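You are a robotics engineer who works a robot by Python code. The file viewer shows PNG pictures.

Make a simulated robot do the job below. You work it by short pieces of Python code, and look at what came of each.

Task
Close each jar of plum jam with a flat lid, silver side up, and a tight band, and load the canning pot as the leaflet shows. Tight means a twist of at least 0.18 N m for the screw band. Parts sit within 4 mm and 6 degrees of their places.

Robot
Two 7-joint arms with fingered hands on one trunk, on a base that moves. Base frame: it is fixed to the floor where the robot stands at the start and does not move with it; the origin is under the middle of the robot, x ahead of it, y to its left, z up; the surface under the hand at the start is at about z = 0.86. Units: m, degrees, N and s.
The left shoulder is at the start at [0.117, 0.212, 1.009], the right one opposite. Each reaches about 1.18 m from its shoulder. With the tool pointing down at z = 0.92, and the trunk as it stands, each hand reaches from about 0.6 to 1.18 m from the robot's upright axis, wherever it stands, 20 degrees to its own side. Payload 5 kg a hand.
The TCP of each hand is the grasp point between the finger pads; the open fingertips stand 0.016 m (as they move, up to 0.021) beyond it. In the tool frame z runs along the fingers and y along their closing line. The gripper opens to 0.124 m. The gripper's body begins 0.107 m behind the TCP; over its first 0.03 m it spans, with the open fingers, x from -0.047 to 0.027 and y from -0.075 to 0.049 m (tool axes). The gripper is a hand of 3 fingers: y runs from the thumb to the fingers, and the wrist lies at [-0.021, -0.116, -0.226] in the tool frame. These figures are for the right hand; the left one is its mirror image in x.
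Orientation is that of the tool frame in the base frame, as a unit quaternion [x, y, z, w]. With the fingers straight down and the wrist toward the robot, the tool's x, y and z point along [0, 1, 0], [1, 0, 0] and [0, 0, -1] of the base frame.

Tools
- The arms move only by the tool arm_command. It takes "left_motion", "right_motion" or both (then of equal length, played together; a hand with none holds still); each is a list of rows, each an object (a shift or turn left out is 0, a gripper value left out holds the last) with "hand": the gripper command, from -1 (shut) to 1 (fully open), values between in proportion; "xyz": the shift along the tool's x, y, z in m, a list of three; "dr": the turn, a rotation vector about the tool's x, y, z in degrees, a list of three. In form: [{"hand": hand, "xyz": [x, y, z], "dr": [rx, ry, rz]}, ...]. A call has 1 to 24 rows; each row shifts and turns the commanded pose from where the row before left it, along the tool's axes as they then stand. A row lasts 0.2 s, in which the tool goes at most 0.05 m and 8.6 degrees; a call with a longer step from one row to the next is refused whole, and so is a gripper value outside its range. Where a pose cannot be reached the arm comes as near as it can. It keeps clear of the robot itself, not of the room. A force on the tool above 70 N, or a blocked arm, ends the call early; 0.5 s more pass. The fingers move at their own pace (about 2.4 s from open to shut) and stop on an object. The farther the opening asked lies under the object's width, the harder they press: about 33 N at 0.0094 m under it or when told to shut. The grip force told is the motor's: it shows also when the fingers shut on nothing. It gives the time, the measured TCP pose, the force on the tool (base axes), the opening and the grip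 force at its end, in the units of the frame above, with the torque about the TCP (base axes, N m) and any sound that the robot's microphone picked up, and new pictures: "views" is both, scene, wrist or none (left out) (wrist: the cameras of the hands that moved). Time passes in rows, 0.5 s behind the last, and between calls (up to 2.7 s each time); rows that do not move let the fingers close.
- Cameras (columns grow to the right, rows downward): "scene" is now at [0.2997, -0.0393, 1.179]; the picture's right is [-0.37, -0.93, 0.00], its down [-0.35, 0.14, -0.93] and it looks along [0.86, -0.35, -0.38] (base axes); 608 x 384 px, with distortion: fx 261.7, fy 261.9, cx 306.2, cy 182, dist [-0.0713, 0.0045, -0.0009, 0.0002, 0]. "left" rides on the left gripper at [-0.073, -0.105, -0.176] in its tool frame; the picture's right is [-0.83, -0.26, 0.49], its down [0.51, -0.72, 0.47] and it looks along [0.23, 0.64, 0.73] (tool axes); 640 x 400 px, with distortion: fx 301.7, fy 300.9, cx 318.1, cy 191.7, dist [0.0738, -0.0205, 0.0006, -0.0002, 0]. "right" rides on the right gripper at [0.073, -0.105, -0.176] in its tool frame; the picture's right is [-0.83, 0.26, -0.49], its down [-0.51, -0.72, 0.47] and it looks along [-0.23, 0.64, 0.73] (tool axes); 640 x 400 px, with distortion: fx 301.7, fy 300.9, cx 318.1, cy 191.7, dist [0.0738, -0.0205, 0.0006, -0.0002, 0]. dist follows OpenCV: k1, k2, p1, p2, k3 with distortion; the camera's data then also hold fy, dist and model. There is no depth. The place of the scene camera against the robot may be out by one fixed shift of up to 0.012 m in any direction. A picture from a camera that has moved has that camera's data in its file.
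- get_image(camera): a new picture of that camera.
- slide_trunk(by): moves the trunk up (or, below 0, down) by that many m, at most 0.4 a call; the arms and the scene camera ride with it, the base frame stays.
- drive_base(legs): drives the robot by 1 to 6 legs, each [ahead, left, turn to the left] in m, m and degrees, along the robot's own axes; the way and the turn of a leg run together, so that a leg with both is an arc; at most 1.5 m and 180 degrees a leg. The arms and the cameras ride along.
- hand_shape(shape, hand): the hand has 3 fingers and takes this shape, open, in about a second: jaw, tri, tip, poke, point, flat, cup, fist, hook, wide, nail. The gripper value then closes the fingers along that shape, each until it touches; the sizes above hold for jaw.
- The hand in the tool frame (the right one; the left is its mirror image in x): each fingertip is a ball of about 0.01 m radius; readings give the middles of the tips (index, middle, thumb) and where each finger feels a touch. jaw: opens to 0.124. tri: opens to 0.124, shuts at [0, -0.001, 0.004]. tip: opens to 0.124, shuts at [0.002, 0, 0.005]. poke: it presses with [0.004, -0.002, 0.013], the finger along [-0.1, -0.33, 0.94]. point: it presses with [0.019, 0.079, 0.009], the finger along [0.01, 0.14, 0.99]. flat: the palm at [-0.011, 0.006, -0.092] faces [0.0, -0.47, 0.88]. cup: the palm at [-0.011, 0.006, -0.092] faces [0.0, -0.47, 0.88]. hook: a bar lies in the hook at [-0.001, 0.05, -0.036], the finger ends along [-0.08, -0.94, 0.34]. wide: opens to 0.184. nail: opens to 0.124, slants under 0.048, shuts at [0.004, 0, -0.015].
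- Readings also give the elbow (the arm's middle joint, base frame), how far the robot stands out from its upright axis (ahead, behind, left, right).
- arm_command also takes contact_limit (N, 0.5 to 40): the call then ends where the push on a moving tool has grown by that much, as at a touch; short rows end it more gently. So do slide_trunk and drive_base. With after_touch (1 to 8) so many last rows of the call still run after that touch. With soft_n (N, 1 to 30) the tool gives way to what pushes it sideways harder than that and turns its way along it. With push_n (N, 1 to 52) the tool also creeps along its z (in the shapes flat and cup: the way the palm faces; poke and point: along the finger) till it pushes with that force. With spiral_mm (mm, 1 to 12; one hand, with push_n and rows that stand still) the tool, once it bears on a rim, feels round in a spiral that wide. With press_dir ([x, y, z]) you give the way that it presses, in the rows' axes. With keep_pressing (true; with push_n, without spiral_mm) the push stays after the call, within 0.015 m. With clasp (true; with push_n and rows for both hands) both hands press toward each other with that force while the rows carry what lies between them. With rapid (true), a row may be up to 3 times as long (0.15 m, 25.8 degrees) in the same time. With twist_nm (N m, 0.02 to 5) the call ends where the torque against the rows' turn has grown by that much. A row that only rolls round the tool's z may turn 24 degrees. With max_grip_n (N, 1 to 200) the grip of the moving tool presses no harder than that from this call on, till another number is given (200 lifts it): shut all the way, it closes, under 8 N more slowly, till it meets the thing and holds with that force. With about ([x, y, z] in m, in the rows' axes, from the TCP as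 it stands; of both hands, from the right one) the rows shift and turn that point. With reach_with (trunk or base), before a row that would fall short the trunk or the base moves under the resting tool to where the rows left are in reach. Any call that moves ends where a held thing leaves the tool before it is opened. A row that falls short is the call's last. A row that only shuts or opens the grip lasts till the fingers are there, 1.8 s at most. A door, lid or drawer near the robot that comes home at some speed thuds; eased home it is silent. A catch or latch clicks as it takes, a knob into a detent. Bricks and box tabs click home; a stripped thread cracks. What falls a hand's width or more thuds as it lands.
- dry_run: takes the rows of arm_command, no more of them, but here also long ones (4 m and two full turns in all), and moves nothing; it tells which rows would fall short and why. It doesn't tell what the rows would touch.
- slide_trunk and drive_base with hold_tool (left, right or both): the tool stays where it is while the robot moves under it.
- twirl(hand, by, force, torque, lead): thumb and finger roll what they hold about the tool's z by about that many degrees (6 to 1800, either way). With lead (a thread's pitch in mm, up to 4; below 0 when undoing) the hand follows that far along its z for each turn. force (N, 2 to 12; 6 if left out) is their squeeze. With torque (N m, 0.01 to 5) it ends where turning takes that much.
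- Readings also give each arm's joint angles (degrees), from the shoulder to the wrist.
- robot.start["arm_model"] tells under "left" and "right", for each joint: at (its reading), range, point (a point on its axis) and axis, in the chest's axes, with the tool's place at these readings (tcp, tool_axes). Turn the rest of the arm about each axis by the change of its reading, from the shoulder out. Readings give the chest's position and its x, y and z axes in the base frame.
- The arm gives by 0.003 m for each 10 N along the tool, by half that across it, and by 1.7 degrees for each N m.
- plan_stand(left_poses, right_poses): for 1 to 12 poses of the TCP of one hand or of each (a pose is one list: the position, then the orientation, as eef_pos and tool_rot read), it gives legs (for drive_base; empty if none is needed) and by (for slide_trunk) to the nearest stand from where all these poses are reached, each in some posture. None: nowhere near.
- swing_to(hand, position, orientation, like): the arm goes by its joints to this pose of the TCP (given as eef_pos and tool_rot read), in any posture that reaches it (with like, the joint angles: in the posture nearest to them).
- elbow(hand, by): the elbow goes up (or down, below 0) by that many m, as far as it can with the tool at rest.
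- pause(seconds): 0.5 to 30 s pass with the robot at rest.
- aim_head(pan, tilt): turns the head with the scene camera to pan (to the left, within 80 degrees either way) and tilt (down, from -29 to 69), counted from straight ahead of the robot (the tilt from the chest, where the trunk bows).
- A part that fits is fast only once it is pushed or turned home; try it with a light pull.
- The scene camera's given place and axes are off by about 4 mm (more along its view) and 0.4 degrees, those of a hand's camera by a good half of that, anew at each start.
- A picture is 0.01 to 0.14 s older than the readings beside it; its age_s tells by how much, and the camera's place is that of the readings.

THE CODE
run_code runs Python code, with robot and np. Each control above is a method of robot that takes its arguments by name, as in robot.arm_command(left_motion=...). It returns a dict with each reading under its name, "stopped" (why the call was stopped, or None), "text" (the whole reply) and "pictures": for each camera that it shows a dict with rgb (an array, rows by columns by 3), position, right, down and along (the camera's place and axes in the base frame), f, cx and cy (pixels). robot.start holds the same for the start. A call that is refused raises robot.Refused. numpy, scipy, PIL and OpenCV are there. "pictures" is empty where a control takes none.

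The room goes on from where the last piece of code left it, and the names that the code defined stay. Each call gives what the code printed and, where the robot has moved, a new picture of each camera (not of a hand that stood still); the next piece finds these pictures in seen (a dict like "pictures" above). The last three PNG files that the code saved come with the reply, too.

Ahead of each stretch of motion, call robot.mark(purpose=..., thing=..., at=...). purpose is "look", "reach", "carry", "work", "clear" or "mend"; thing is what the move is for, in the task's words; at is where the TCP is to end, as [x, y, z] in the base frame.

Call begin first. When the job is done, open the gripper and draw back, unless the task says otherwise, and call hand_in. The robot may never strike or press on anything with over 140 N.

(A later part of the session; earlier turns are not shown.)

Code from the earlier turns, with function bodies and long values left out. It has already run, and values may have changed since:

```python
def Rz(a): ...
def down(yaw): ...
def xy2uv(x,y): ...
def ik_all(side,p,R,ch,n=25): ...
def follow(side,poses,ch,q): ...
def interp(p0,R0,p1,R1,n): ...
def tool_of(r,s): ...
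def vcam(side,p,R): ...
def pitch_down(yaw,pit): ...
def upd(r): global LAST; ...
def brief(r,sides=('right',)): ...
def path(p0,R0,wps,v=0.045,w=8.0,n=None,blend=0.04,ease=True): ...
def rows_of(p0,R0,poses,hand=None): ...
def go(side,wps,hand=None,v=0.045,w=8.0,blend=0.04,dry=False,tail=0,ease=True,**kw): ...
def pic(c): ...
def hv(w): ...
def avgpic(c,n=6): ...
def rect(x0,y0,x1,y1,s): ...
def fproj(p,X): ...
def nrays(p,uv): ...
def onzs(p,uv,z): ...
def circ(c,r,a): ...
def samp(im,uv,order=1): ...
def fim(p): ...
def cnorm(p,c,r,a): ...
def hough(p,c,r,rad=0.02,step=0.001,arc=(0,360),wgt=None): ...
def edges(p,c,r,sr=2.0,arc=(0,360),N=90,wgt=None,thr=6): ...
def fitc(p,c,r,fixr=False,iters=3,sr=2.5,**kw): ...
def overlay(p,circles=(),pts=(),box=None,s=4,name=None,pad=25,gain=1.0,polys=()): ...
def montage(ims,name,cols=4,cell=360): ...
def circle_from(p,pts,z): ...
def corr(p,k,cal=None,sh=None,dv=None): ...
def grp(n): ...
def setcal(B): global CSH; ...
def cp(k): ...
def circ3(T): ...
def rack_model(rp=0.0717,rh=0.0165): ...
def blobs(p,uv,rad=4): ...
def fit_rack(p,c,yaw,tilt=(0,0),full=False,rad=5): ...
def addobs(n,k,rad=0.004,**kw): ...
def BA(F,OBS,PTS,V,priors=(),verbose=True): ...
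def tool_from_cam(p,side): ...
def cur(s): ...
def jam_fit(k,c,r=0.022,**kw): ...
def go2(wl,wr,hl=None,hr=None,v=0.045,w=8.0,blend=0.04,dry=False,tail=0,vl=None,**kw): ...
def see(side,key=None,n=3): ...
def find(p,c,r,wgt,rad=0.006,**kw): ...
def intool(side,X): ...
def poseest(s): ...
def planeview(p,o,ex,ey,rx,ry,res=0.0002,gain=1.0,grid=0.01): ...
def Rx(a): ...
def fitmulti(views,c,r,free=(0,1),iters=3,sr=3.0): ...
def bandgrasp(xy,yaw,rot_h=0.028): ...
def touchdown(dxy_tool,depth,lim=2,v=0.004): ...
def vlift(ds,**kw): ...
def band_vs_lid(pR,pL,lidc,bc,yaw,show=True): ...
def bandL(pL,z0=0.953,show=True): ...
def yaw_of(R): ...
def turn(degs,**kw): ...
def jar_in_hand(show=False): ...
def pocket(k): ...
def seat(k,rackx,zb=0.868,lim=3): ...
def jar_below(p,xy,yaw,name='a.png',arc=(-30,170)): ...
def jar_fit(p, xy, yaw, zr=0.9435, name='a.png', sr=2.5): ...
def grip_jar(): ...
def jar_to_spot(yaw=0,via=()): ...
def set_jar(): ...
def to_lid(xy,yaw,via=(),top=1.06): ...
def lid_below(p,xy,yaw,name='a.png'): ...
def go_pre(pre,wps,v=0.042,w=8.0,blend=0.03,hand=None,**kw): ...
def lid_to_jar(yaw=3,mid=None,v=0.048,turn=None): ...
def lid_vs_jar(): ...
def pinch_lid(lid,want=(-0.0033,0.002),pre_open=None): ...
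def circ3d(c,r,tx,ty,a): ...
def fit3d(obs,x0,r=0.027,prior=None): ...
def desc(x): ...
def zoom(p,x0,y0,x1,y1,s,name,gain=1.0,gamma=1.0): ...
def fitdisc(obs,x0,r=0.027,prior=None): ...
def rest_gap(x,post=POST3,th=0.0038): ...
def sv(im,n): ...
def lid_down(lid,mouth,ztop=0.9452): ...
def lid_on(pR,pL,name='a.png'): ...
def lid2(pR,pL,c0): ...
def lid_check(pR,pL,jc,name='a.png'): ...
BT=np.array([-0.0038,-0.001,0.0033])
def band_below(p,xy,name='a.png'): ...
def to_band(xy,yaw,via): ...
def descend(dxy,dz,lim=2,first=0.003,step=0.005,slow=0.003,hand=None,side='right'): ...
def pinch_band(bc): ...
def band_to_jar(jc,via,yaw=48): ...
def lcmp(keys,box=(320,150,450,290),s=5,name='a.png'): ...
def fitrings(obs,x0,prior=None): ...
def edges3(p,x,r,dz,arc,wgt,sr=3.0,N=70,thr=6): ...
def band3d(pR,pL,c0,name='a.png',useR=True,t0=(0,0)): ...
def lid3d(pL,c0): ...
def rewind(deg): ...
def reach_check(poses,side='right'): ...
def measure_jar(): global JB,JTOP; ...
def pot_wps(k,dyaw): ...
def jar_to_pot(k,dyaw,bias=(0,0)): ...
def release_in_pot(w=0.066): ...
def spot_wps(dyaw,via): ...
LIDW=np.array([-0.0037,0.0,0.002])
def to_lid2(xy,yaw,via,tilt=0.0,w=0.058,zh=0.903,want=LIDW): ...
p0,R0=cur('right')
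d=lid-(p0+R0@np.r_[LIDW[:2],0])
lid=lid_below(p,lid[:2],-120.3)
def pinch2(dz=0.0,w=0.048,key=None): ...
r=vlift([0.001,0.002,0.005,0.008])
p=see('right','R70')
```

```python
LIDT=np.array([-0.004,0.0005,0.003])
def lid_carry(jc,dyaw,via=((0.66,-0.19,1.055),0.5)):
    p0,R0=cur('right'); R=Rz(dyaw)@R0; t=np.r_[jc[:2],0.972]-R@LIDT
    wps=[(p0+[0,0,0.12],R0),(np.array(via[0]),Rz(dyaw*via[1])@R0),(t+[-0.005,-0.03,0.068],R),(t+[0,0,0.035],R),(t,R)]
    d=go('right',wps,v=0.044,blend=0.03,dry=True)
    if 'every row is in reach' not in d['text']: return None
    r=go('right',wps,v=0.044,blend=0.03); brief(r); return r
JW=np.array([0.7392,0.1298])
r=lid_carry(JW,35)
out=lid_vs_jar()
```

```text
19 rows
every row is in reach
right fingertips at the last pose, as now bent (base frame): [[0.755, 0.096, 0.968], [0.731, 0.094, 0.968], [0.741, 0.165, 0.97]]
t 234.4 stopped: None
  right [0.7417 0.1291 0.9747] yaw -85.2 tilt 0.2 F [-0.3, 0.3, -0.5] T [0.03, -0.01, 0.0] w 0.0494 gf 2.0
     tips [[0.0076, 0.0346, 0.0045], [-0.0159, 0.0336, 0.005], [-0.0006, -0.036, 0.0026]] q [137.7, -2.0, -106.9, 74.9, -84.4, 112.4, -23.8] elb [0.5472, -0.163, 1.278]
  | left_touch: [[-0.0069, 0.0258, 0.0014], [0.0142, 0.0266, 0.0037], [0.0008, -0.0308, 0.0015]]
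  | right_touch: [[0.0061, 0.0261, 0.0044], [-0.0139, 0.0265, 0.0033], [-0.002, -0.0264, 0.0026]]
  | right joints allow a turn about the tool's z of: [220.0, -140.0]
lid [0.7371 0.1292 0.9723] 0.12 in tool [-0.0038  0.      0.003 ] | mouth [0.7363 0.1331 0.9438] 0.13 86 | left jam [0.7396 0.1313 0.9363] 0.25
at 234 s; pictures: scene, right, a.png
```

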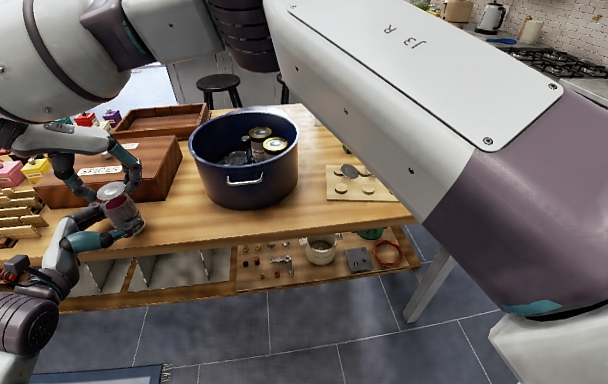

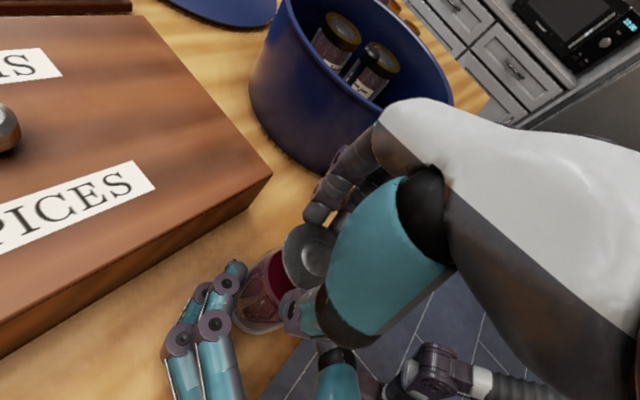

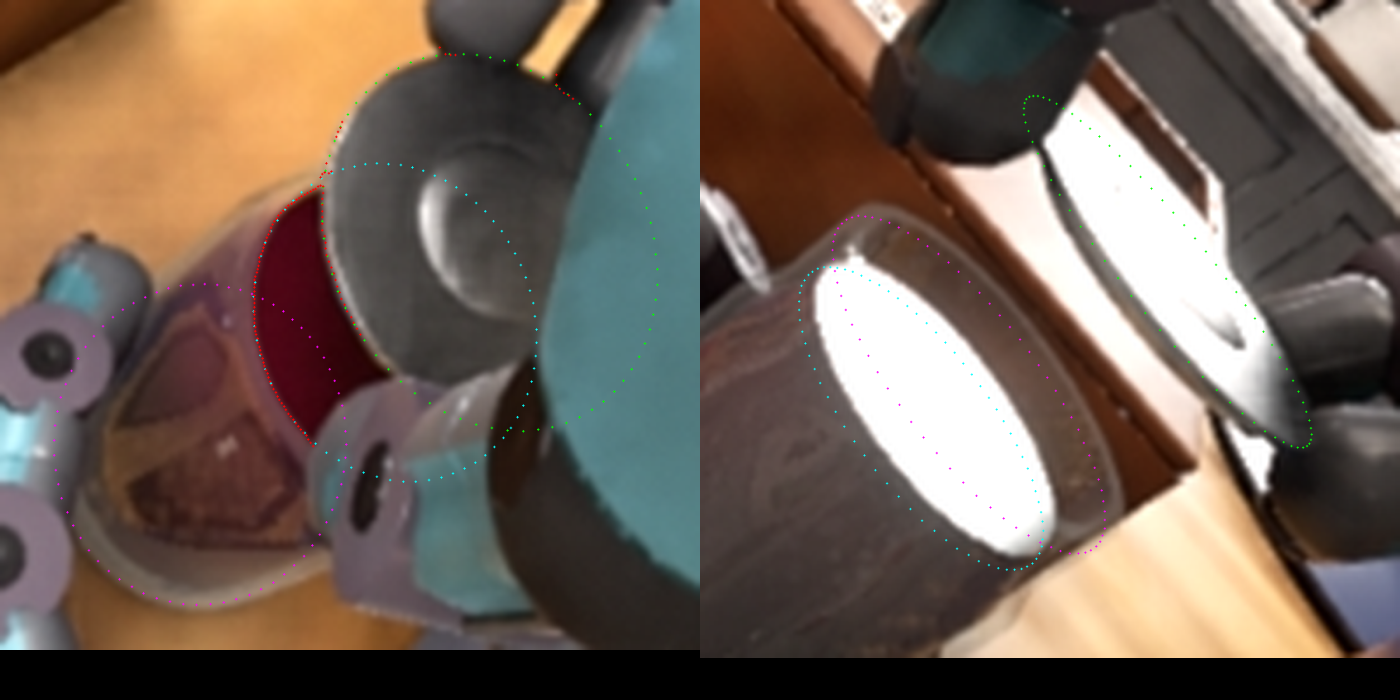

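```python
pR=see('right','R71'); pL=see('left','L71')
def relLR(pR,pL,lid0,jc,arcL=(110,215),show=True):
    yaw=yaw_of(cur('right')[1])
    # left camera: depth is weak -> keep on plane across the view
    vL=jc[:2]-pL['position'][:2]; vL/=np.linalg.norm(vL); eL=np.array([-vL[1],vL[0]])
    x=np.r_[lid0,0,0]
    for sr in (4,2.5):
        pts=np.vstack([edges3(pL,x,0.027,0,arcL,(-1,-1,-1),sr,thr=60),edges3(pL,x,0.027,0,(-50,40),(-1,-1,-1),sr,thr=60)])
        x,res=fitrings([(pL,pts,0.027,0)],x,prior=lambda x:[x[3]*200,x[4]*200,((x[:2]-lid0[:2])@vL)*1000])
    j=np.r_[jc[:2],0.9363,0,0]
    for sr in (4,2.5):
        pj=edges3(pL,j,0.0242,0,(0,360),(-1,-1,-1),sr,thr=60,N=120)
        j,resj=fitrings([(pL,pj,0.0242,0)],j,prior=lambda x:[x[3]*200,x[4]*200,((x[:2]-jc[:2])@vL)*1000])
    print('L lid',np.round(x[:3],4),round(res,2),len(pts),'jam',np.round(j[:3],4),round(resj,2),'lateral lid-jam',round((x[:2]-j[:2])@eL,4),'eL',np.round(eL,2))
    if show: overlay(pL,circles=[(x[:3],0.027),(j[:3],0.0242)],pts=list(pts),s=6,pad=20,name='b.png')
    return x,j,eL
lid,mouth=out
x,j,eL=relLR(pR,pL,lid,np.array([0.739,0.1312]))
vR=lid[:2]-pR['position'][:2]; vR/=np.linalg.norm(vR); eR=np.array([-vR[1],vR[0]]); print('eR',np.round(eR,2),'lateral lid-mouth',(lid[:2]-mouth[:2])@eR)
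```

```text
L lid [0.737  0.1283 0.9731] 0.79 107 jam [0.7424 0.1296 0.935 ] 0.5 lateral lid-jam -0.0039 eL [0.51 0.86]
eR [ 0.86 -0.51] lateral lid-mouth 0.002657595372186251
at 234 s; pictures: b.png
```

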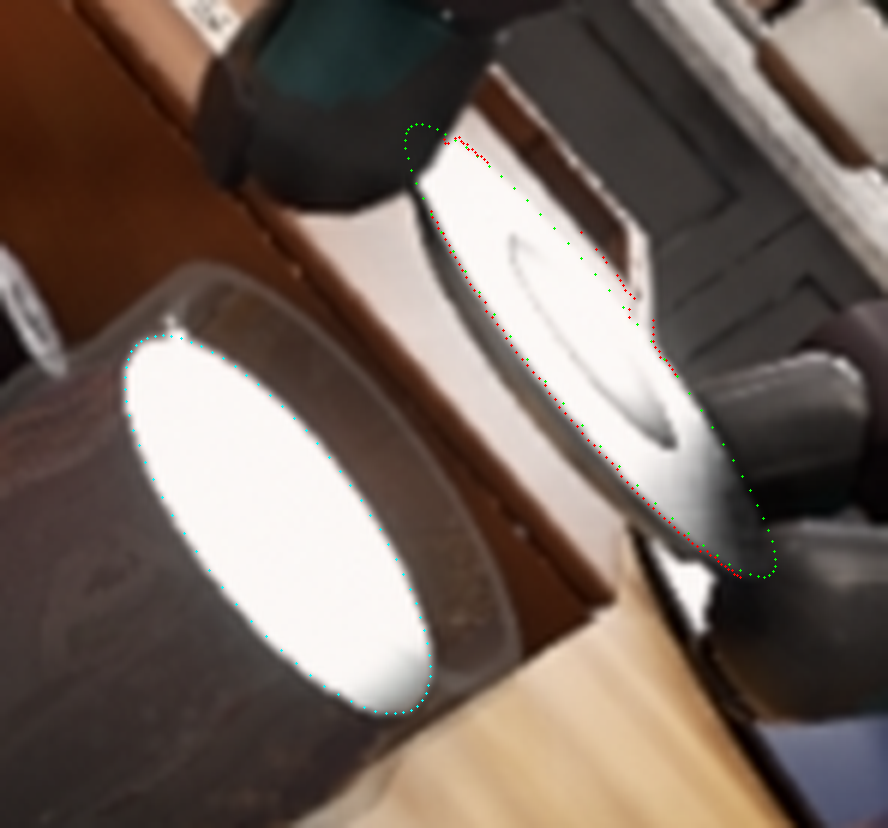

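```python
p0,R0=cur('right')
robot.mark(purpose='carry',thing='flat lid',at=(p0+[-0.0003,0.004,-0.027]).tolist())
st=[np.array([-0.0002,0.0025,-0.004]),np.array([-0.0001,0.0015,-0.006]),np.array([0,0,-0.005]),np.array([0,0,-0.002])]
r=upd(robot.arm_command(right_motion=[{'xyz':(R0.T@s).tolist()} for s in st])); brief(r)
lid,mouth=lid_vs_jar()
pR=see('right','R72'); pL=see('left','L72')
x,j,eL=relLR(pR,pL,lid,np.array([0.739,0.1312]))
```

```text
t 235.5 stopped: None
  right [0.7426 0.1326 0.9553] yaw -85.2 tilt 0.2 F [-0.7, -0.3, -0.3] T [0.01, -0.01, 0.02] w 0.0494 gf 1.5
     tips [[0.0076, 0.0346, 0.0045], [-0.0159, 0.0336, 0.005], [-0.0006, -0.036, 0.0026]] q [134.7, -2.0, -104.5, 74.2, -87.9, 114.0, -23.4] elb [0.554, -0.1602, 1.2541]
  | left_touch: [[-0.0086, 0.0259, 0.0017], [0.0156, 0.0262, 0.0051], [0.0002, -0.0302, 0.0013]]
  | right_touch: [[0.0071, 0.0253, 0.0038], [-0.0145, 0.0259, 0.0036], [-0.0018, -0.0264, 0.0031]]
  | right joints allow a turn about the tool's z of: [220.0, -140.0]
lid [0.7403 0.1333 0.9525] 0.13 in tool [-0.0038  0.0002  0.003 ] | mouth [0.7402 0.1289 0.9436] 0.38 75 | left jam [0.7395 0.1312 0.9363] 0.21
L lid [0.7396 0.1322 0.9545] 0.31 135 jam [0.7396 0.1305 0.9359] 0.89 lateral lid-jam 0.0014 eL [0.51 0.86]
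at 236 s; pictures: scene, right, a.png, b.png
```

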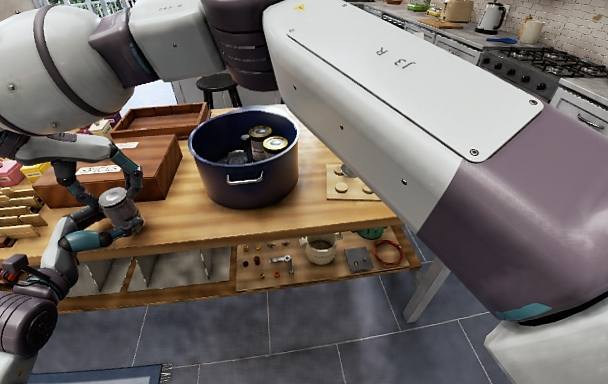

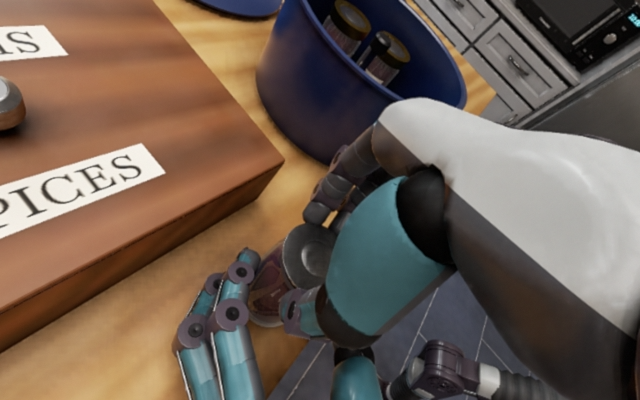

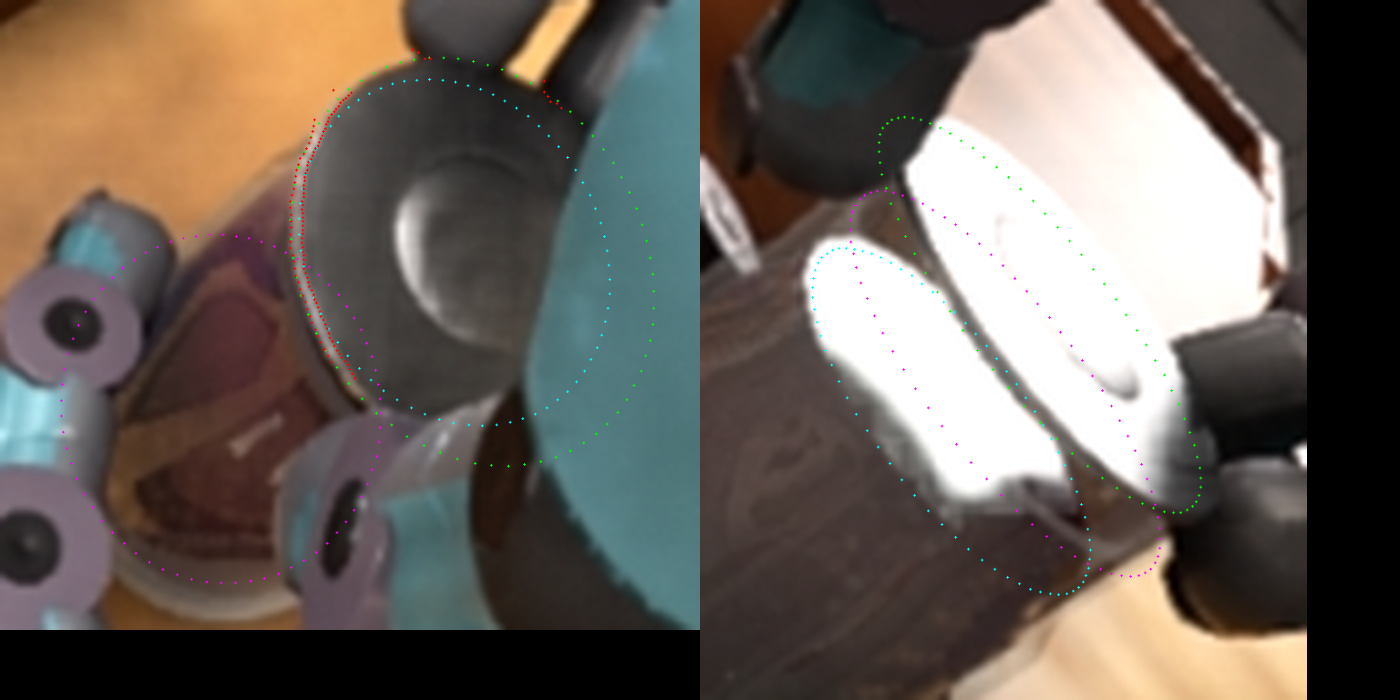

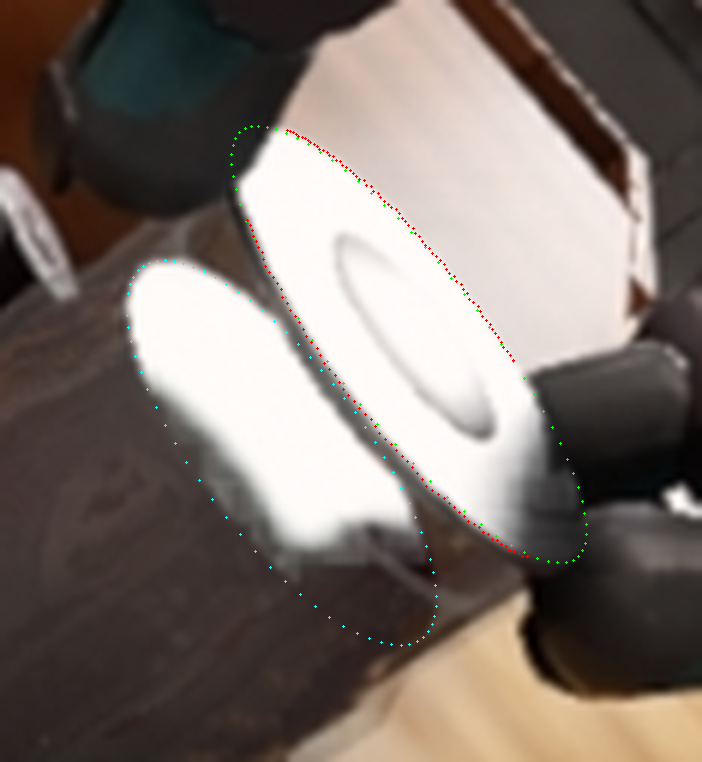

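```python
for k in ['R71','R72']:
    p=cp(k); yaw=-85
    x=np.array([0.738,0.132,0.8615,0,0])
    for sr in (4,2.5):
        pts=edges3(p,x,0.029,0,(yaw+120,yaw+215),(1,0.5,-1.5),sr,thr=4)
        x,res=fitrings([(p,pts,0.029,0)],x,prior=lambda x:[x[3]*500,x[4]*500,(x[2]-0.8615)*5000])
    P0,R0=tool_from_cam(p,'right'); l=P0+R0@np.array([-0.0038,0.0001,0.003])
    print(k,'foot',np.round(x[:3],4),round(res,2),len(pts),'lid',np.round(l,4),'lid-foot',np.round(l[:2]-x[:2],4),'eR',round((l[:2]-x[:2])@eR,4))
    im=overlay(p,circles=[(x[:3],0.029)],pts=list(pts),s=7,pad=20,gain=1.4,name='a.png' if k=='R71' else 'b.png')
```

```text
R71 foot [0.7357 0.1341 0.8615] 0.24 48 lid [0.7327 0.1262 0.9708] lid-foot [-0.003  -0.0079] eR 0.0014
R72 foot [0.7373 0.1341 0.8615] 0.25 40 lid [0.7359 0.1305 0.9509] lid-foot [-0.0014 -0.0036] eR 0.0006
at 236 s; pictures: a.png, b.png
```

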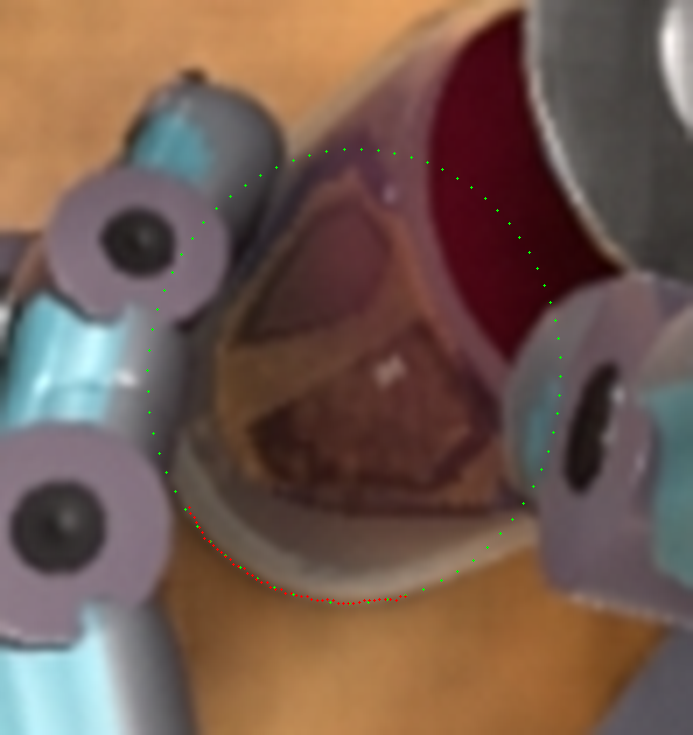

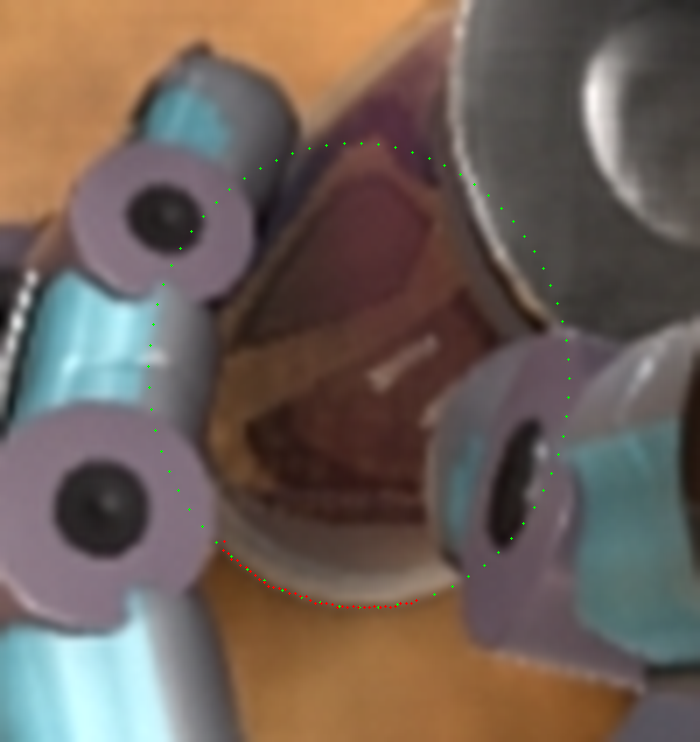

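```python
def lid_release(dxy,dz):
    p0,R0=cur('right'); d=np.r_[dxy,0]
    st=[d-[0,0,0.001]]+[np.array([0,0,-(dz-0.001)*f]) for f in (0.3,0.3,0.25,0.15)]
    r=upd(robot.arm_command(right_motion=[{'xyz':(R0.T@s).tolist()} for s in st],contact_limit=5)); brief(r)
    robot.mark(purpose='clear',thing='flat lid',at=(p0+[0,0,0.03]).tolist())
    r=upd(robot.arm_command(right_motion=[{'hand':hv(0.068),'xyz':[0,0,0]}])); brief(r)
    return r
r=lid_release(np.array([-0.0018,0.0]),0.0075)
pR=see('right','R73'); pL=see('left','L73')
x=lid3d(pL,np.array([0.7405,0.1305,0.946]))
lcmp(['L55','L73'],box=(320,160,440,280),s=6)
```

```text
t 236.9 stopped: None
  right [0.7418 0.133  0.9492] yaw -85.2 tilt 0.2 F [-0.2, -0.2, 0.6] T [-0.04, 0.01, 0.03] w 0.0495 gf 1.9
     tips [[0.0076, 0.0346, 0.0045], [-0.0159, 0.0336, 0.005], [-0.0002, -0.0343, 0.0029]] q [132.2, -1.8, -102.8, 74.4, -90.3, 115.0, -22.9] elb [0.5573, -0.1593, 1.2392]
  | left_touch: [[-0.0075, 0.026, 0.0022], [0.0153, 0.0272, 0.0056], [0.0005, -0.0313, 0.0017]]
  | right_touch: [[0.0073, 0.0256, 0.0036], [-0.0144, 0.0262, 0.0036], [-0.0025, -0.026, 0.0031]]
  | right joints allow a turn about the tool's z of: [220.0, -150.0]
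t 238.3 stopped: None
  right [0.7417 0.1333 0.949 ] yaw -85.2 tilt 0.2 F [-0.2, 0.6, 0.3] T [0.0, 0.01, 0.02] w 0.0667 gf 0.0
     tips [[0.0078, 0.0428, 0.0052], [-0.0171, 0.0449, 0.0049], [-0.0003, -0.0447, 0.0034]] q [132.2, -1.8, -102.8, 74.4, -90.3, 115.0, -22.9] elb [0.5573, -0.1593, 1.2392]
  | left_mean force: [0.43, 0.26, 0.27]
  | left_touch: [[-0.008, 0.0259, 0.0019], [0.016, 0.027, 0.0056], [0.0012, -0.0307, 0.0001]]
  | right_mean force: [0.03, -0.03, 0.47]
  | right joints allow a turn about the tool's z of: [220.0, -150.0]
lid 140 0.31 ('centre', array([0.7384, 0.1321, 0.9474]), 'tilt 0.7 downhill heading 142.6', 'low z 0.9471 high z 0.9478')
at 238 s; pictures: scene, right, a.png
```

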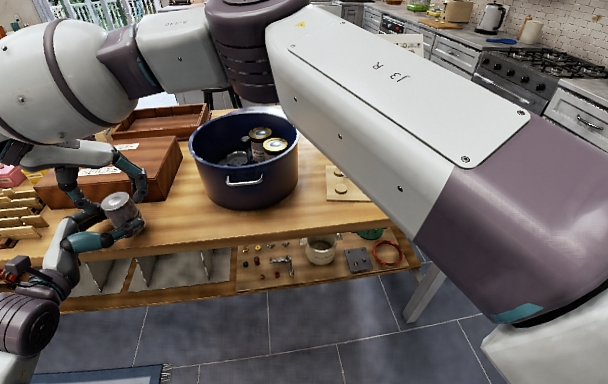

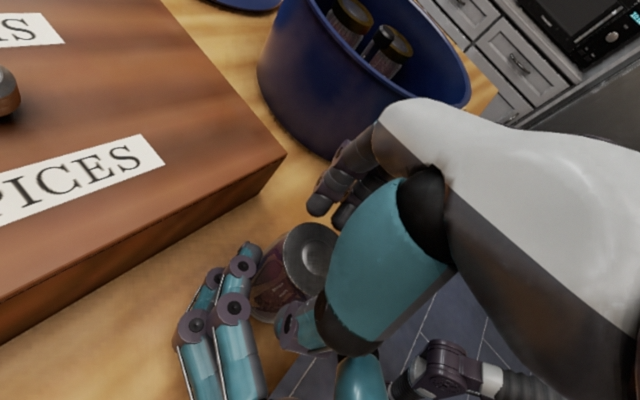

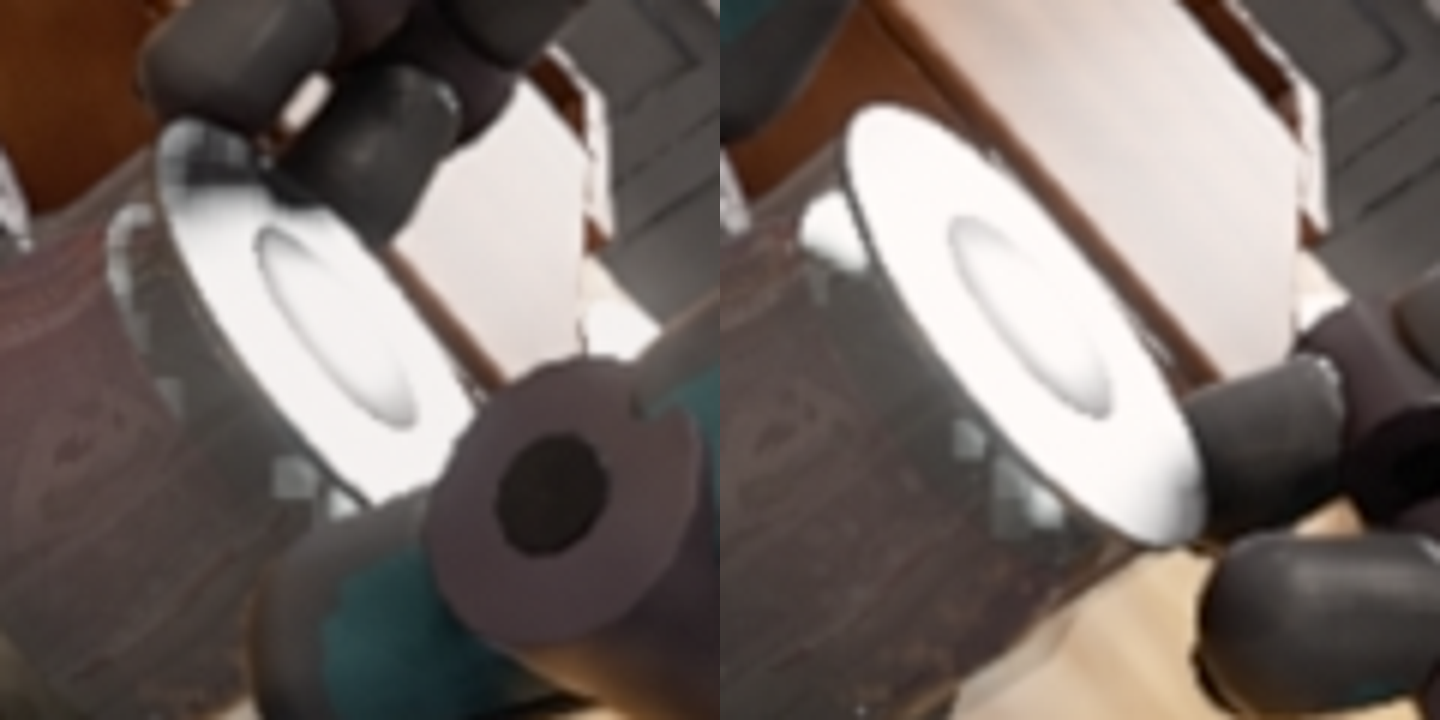

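```python
lidL=x[:3].copy()
def to_band(xy,yaw,via,zh=0.024,ztop=0.10):
    p0,R0=cur('right'); R=down(yaw); t=np.r_[xy[:2],0.873]-R@BT
    y0=yaw_of(R0); dy=(yaw-y0+180)%360-180; wps=[(p0+[0,0,ztop],R0)]
    for q,f in via: wps.append((np.array(q),down(y0+dy*f)))
    wps+=[(t+[0,0,0.085],R),(t+[0,0,zh],R)]
    d=go('right',wps,v=0.046,blend=0.035,dry=True)
    if 'every row is in reach' not in d['text']: return None
    robot.mark(purpose='reach',thing='screw band',at=t.tolist())
    r=go('right',wps,hand=hv(0.068),v=0.046,blend=0.035); brief(r)
    p=see('right'); return band_below(p,xy)
bc=to_band(np.array([0.7476,-0.6574]),-20,[((0.745,-0.30,1.055),0.55),((0.745,-0.61,1.02),0.95)])
print(intool('right',bc))
```

```text
22 rows
every row is in reach
right fingertips at the last pose, as now bent (base frame): [[0.792, -0.662, 0.894], [0.784, -0.685, 0.894], [0.706, -0.639, 0.896]]
t 243.2 stopped: None
  right [ 0.7488 -0.6541  0.8972] yaw -19.9 tilt 0.3 F [0.2, 0.0, -0.1] T [-0.03, 0.01, 0.02] w 0.067 gf 0.2
     tips [[0.0077, 0.044, 0.0052], [-0.0171, 0.0449, 0.0049], [-0.0003, -0.0447, 0.0034]] q [141.6, 80.4, -116.1, 91.7, -109.6, 52.1, -140.6] elb [0.2, -0.6787, 1.1776]
  | left_touch: [[-0.0081, 0.0262, 0.0018], [0.0153, 0.0265, 0.0044], [0.0006, -0.0311, -0.0003]]
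  | right joints allow a turn about the tool's z of: [330.0, -20.0]
band [ 0.7489 -0.6573  0.873 ] 0.0214
[-0.00482554 -0.00037512  0.02496236]
at 243 s; pictures: scene, right, a.png
```

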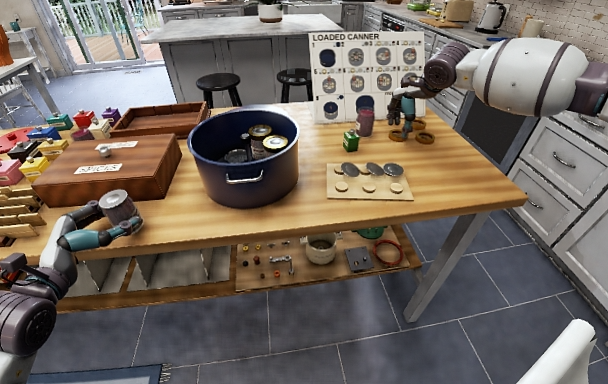

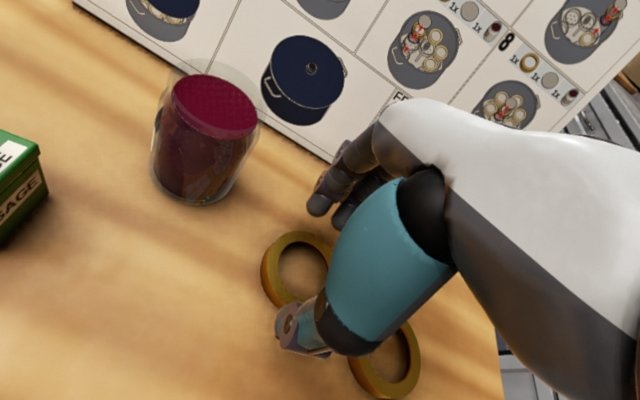

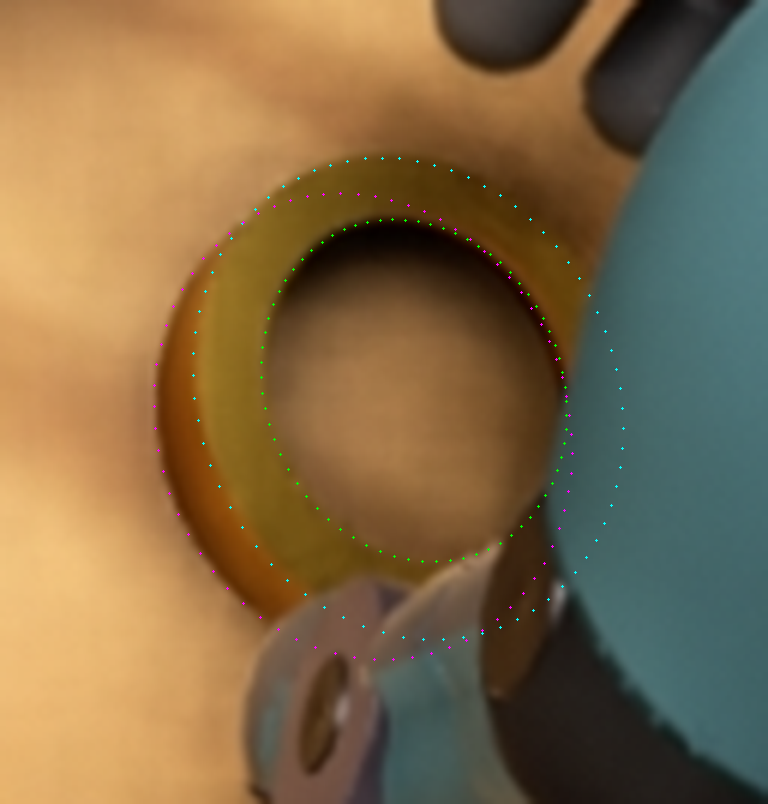

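```python
def pinch_band(bc):
    p0,R0=poseest('right'); pc,_=cur('right')
    d=bc-(pc+R0@np.array([-0.0038,0.0,0.0]))
    r=descend(d[:2],p0[2]-0.8705,slow=0.009)
    if poseest('right')[0][2]>0.8775: print('too high'); return r
    r=upd(robot.arm_command(right_motion=[{'hand':hv(0.048),'xyz':[0,0,-0.0003]},{'xyz':[0,0,0]},{'xyz':[0,0,0]},{'xyz':[0,0,0]},{'xyz':[0,0,0]}],max_grip_n=3)); brief(r)
    return r
r=pinch_band(bc)
p=see('right'); b=band_below(p,bc); print(intool('right',b))
```

```text
t 245.2 stopped: stopped in row 8 (right hand): the force on the tool changed by as much as was asked; the commanded pose now lies on the row's line, as far along as the tool got
  right [ 0.7471 -0.6554  0.8764] yaw -20.1 tilt 0.1 F [-0.2, 0.7, 1.4] T [-0.03, 0.01, 0.02] w 0.0673 gf 0.0
     tips [[0.0077, 0.044, 0.0052], [-0.0171, 0.0449, 0.0049], [-0.0003, -0.0447, 0.0034]] q [139.5, 80.5, -116.2, 91.6, -110.7, 49.9, -139.5] elb [0.1961, -0.6764, 1.1782]
  | left_touch: [[-0.0081, 0.0257, 0.0021], [0.0151, 0.0263, 0.0044], [-0.0004, -0.0309, 0.0002]]
  | right_touch: [-, [-0.01, 0.0428, 0.016], -]
  | right joints allow a turn about the tool's z of: [330.0, -20.0]
  | stopped in row 8 (right hand): the force on the tool changed by as much as was asked; the commanded pose now lies on the row's line, as far along as the tool got
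t 246.8 stopped: None
  right [ 0.747  -0.6553  0.8766] yaw -20.1 tilt 0.2 F [0.2, -0.8, 1.4] T [0.02, -0.05, -0.01] w 0.0539 gf 3.0
     tips [[0.0076, 0.0371, 0.0056], [-0.0161, 0.0369, 0.0046], [0.0009, -0.0396, 0.0039]] q [139.5, 80.5, -116.2, 91.6, -110.6, 50.0, -139.6] elb [0.1961, -0.6764, 1.1782]
  | left_mean force: [-0.37, -0.11, 0.08]
  | left_touch: [[-0.0074, 0.026, 0.0023], [0.0154, 0.0274, 0.0054], [0.0011, -0.031, 0.0002]]
  | right_mean force: [0.12, -0.04, 1.13]
  | right_touch: [[0.0081, 0.032, 0.0089], [-0.0115, 0.0295, 0.0047], [-0.0008, -0.029, 0.0041]]
  | right joints allow a turn about the tool's z of: [330.0, -20.0]
band [ 0.7473 -0.657   0.873 ] 0.0211
[-2.68968376e-03 -2.33940865e-05  4.46862308e-03]
at 247 s; pictures: scene, right, a.png
```

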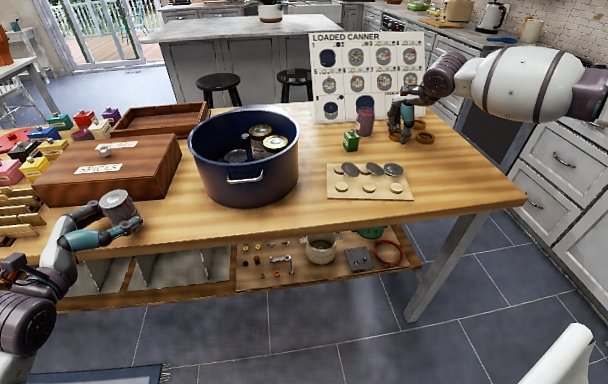

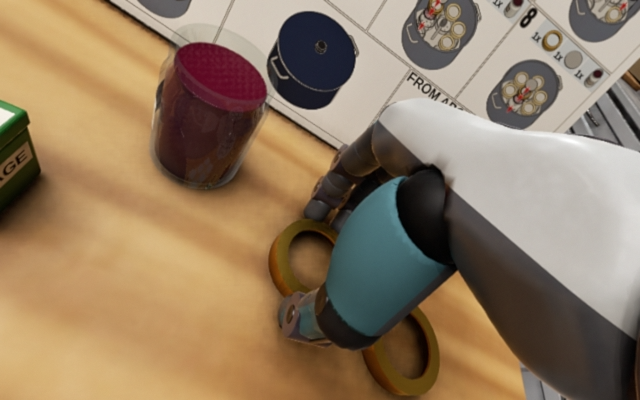

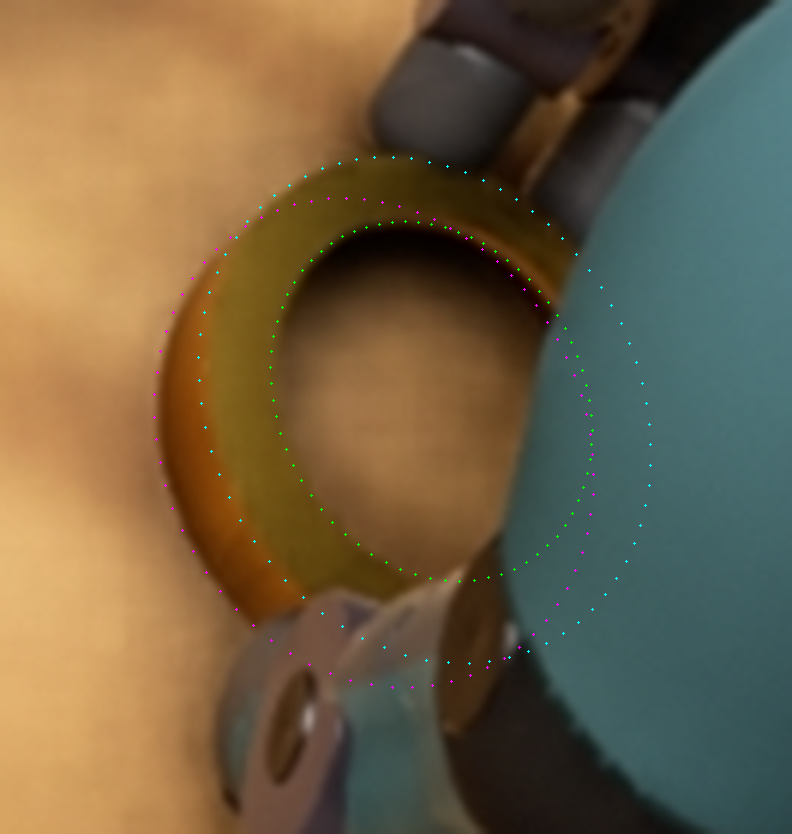

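```python
def band_to_jar(jc,via,yaw=48,zt=0.972):
    p0,R0=cur('right'); y0=yaw_of(R0); dy=(yaw-y0+180)%360-180; R=Rz(dy)@R0; t=np.r_[jc[:2],zt]-R@BT
    wps=[(p0+[0,0,0.15],R0)]
    for q,f in via: wps.append((np.array(q),Rz(dy*f)@R0))
    wps+=[(t+[0,-0.03,0.075],R),(t+[0,0,0.04],R),(t,R)]
    d=go('right',wps,v=0.046,blend=0.03,dry=True)
    if 'every row is in reach' not in d['text']: return None
    robot.mark(purpose='carry',thing='screw band',at=(t-[0,0,0.019]).tolist())
    r=go_pre([0.003,0.010],wps,v=0.046,blend=0.03); brief(r); print('target',np.round(t,4)); return r
jc=np.array([0.7393,0.1312,0.9455])
r=band_to_jar(jc,[((0.75,-0.32,1.06),0.4)])
pR=see('right','R74'); pL=see('left','L74')
p0,R0=poseest('right')
out=band_vs_lid(pR,pL,jc,p0+R0@BT,yaw_of(R0)); print(out)
```

```text
23 rows
every row is in reach
right fingertips at the last pose, as now bent (base frame): [[0.756, 0.166, 0.969], [0.774, 0.15, 0.969], [0.711, 0.105, 0.97]]
25 rows
t 254.1 stopped: None
  right [0.738  0.1342 0.9759] yaw 47.7 tilt 0.1 F [0.7, -0.1, -0.8] T [0.0, -0.01, 0.01] w 0.0533 gf 2.8
     tips [[0.0091, 0.0358, 0.0049], [-0.0164, 0.0366, 0.0051], [0.0, -0.0382, 0.0035]] q [137.1, 24.4, -102.6, 101.2, -99.0, 49.2, -144.2] elb [0.5227, -0.3789, 1.2617]
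  | left_touch: [[-0.0089, 0.0258, 0.0026], [0.0145, 0.027, 0.005], [-0.0006, -0.0312, 0.0005]]
  | right_touch: [[0.0062, 0.0288, 0.0047], [-0.0122, 0.0286, 0.0046], [-0.0012, -0.0293, 0.0046]]
  | right joints allow a turn about the tool's z of: [350.0, -10.0]
target [0.7372 0.1345 0.9753]
R lid [0.7395 0.1304 0.9455 0.027 ] 0.24 band [0.7396 0.1327 0.9727 0.0214] 0.12  band-lid [0.0001 0.0023]
L lid [0.7423 0.1289 0.9455 0.027 ] 0.43 [0.7392 0.131  0.9471 0.027 ] 0.14
(array([0.7395051, 0.1303634, 0.9455   ]), array([0.73959783, 0.13269827, 0.97272978]))
at 254 s; pictures: scene, right, a.png
```

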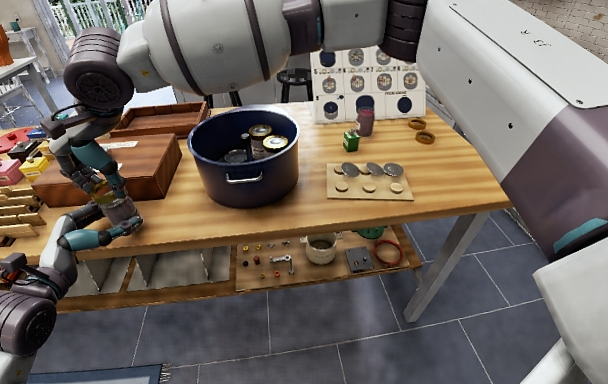

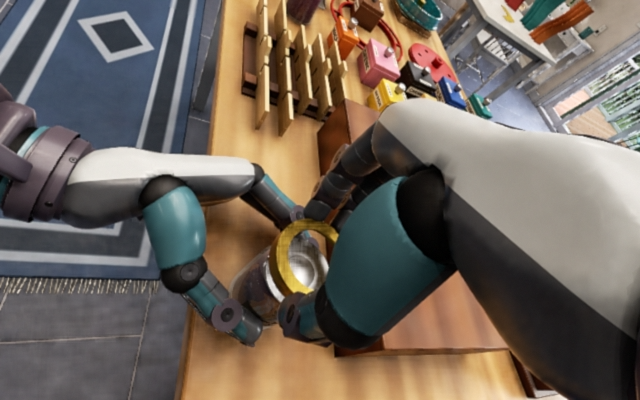

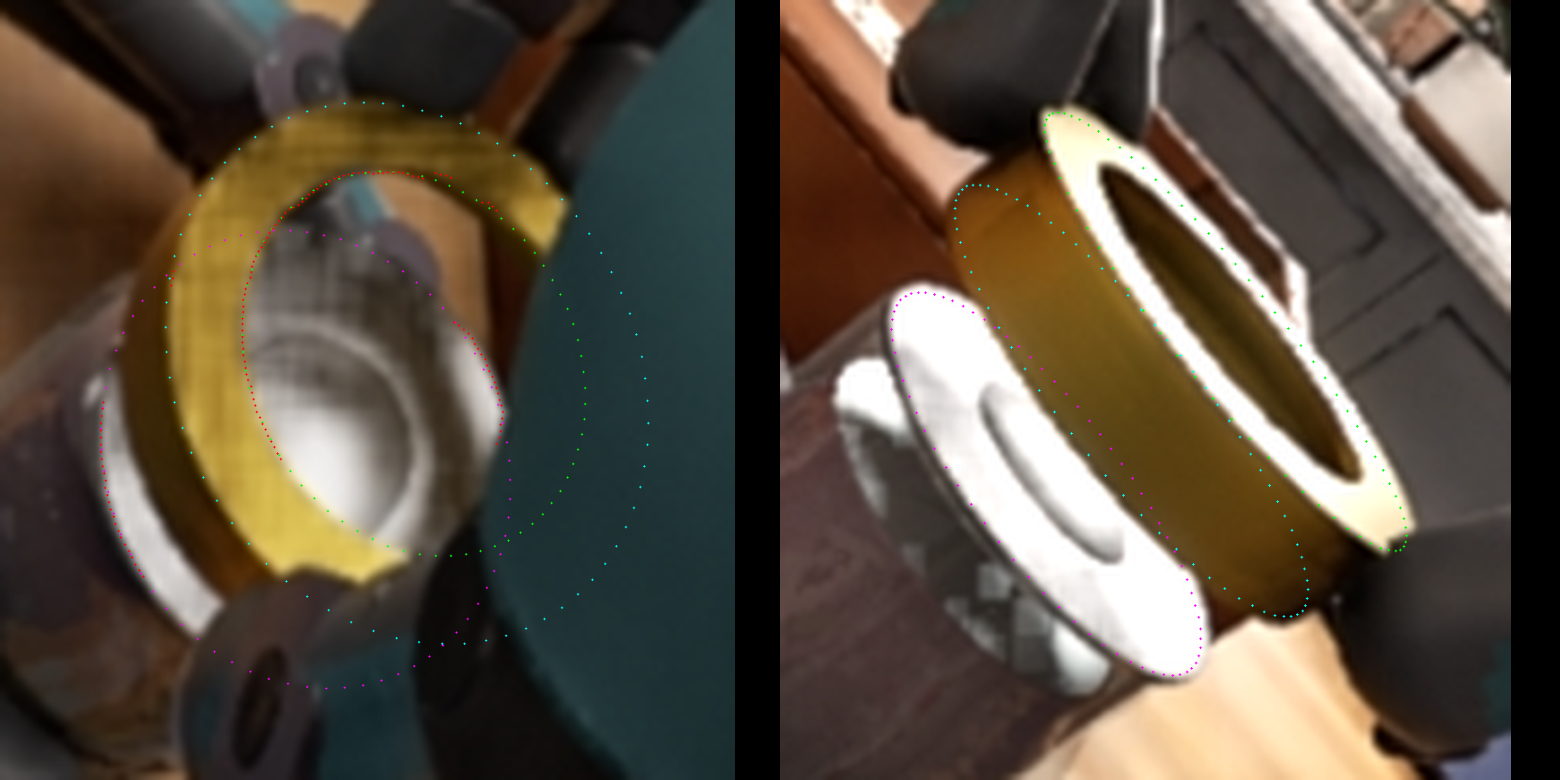

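```python
def wsteps(st,side='right',hand=None,**kw):
    p0,R0=cur(side); rows=[{'xyz':(R0.T@np.array(s,float)).tolist()} for s in st]
    if hand is not None: rows[0]['hand']=hand
    r=upd(robot.arm_command(**{side+'_motion':rows},**kw)); brief(r,(side,)); return r
lidR,bandR=out
d=lidR[:2]-bandR[:2]
r=wsteps([np.r_[d,-0.003],[0,0,-0.005],[0,0,-0.0025]])
pR=see('right','R75'); pL=see('left','L75')
p0,R0=poseest('right')
out=band_vs_lid(pR,pL,lidR,p0+R0@BT,yaw_of(R0)); print(out)
x=band3d(pR,pL,out[1],'b.png')
```

```text
t 255.2 stopped: None
  right [0.7365 0.1327 0.9643] yaw 47.7 tilt 0.1 F [0.5, -0.1, 0.6] T [0.02, 0.01, -0.01] w 0.0533 gf 3.1
     tips [[0.0091, 0.0358, 0.0049], [-0.0164, 0.0366, 0.0051], [0.0, -0.0382, 0.0035]] q [136.4, 24.6, -103.0, 101.4, -100.1, 48.7, -143.8] elb [0.5242, -0.3808, 1.2516]
  | left_touch: [[-0.0078, 0.0261, 0.002], [0.0154, 0.0273, 0.0046], [0.0006, -0.0319, -0.0005]]
  | right_touch: [[0.0071, 0.0289, 0.0044], [-0.0124, 0.0279, 0.0059], [-0.0019, -0.0294, 0.004]]
  | right joints allow a turn about the tool's z of: [350.0, -10.0]
R lid [0.7432 0.1328 0.9455 0.027 ] 0.76 band [0.7396 0.1311 0.9611 0.0214] 0.12  band-lid [-0.0036 -0.0017]
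L lid [0.7422 0.1297 0.9455 0.027 ] 0.14 [0.7389 0.133  0.9472 0.027 ] 0.4
(array([0.74321329, 0.13283209, 0.9455    ]), array([0.73964812, 0.13113717, 0.96106588]))
[69, 70, 70] 0.36 ('centre', array([0.7391, 0.131 , 0.9625]), 'tilt 0.2 downhill heading 139.2', 'low z 0.9624 high z 0.9626')
bottom centre [0.7391 0.131  0.9497]
at 255 s; pictures: scene, right, a.png, b.png
```

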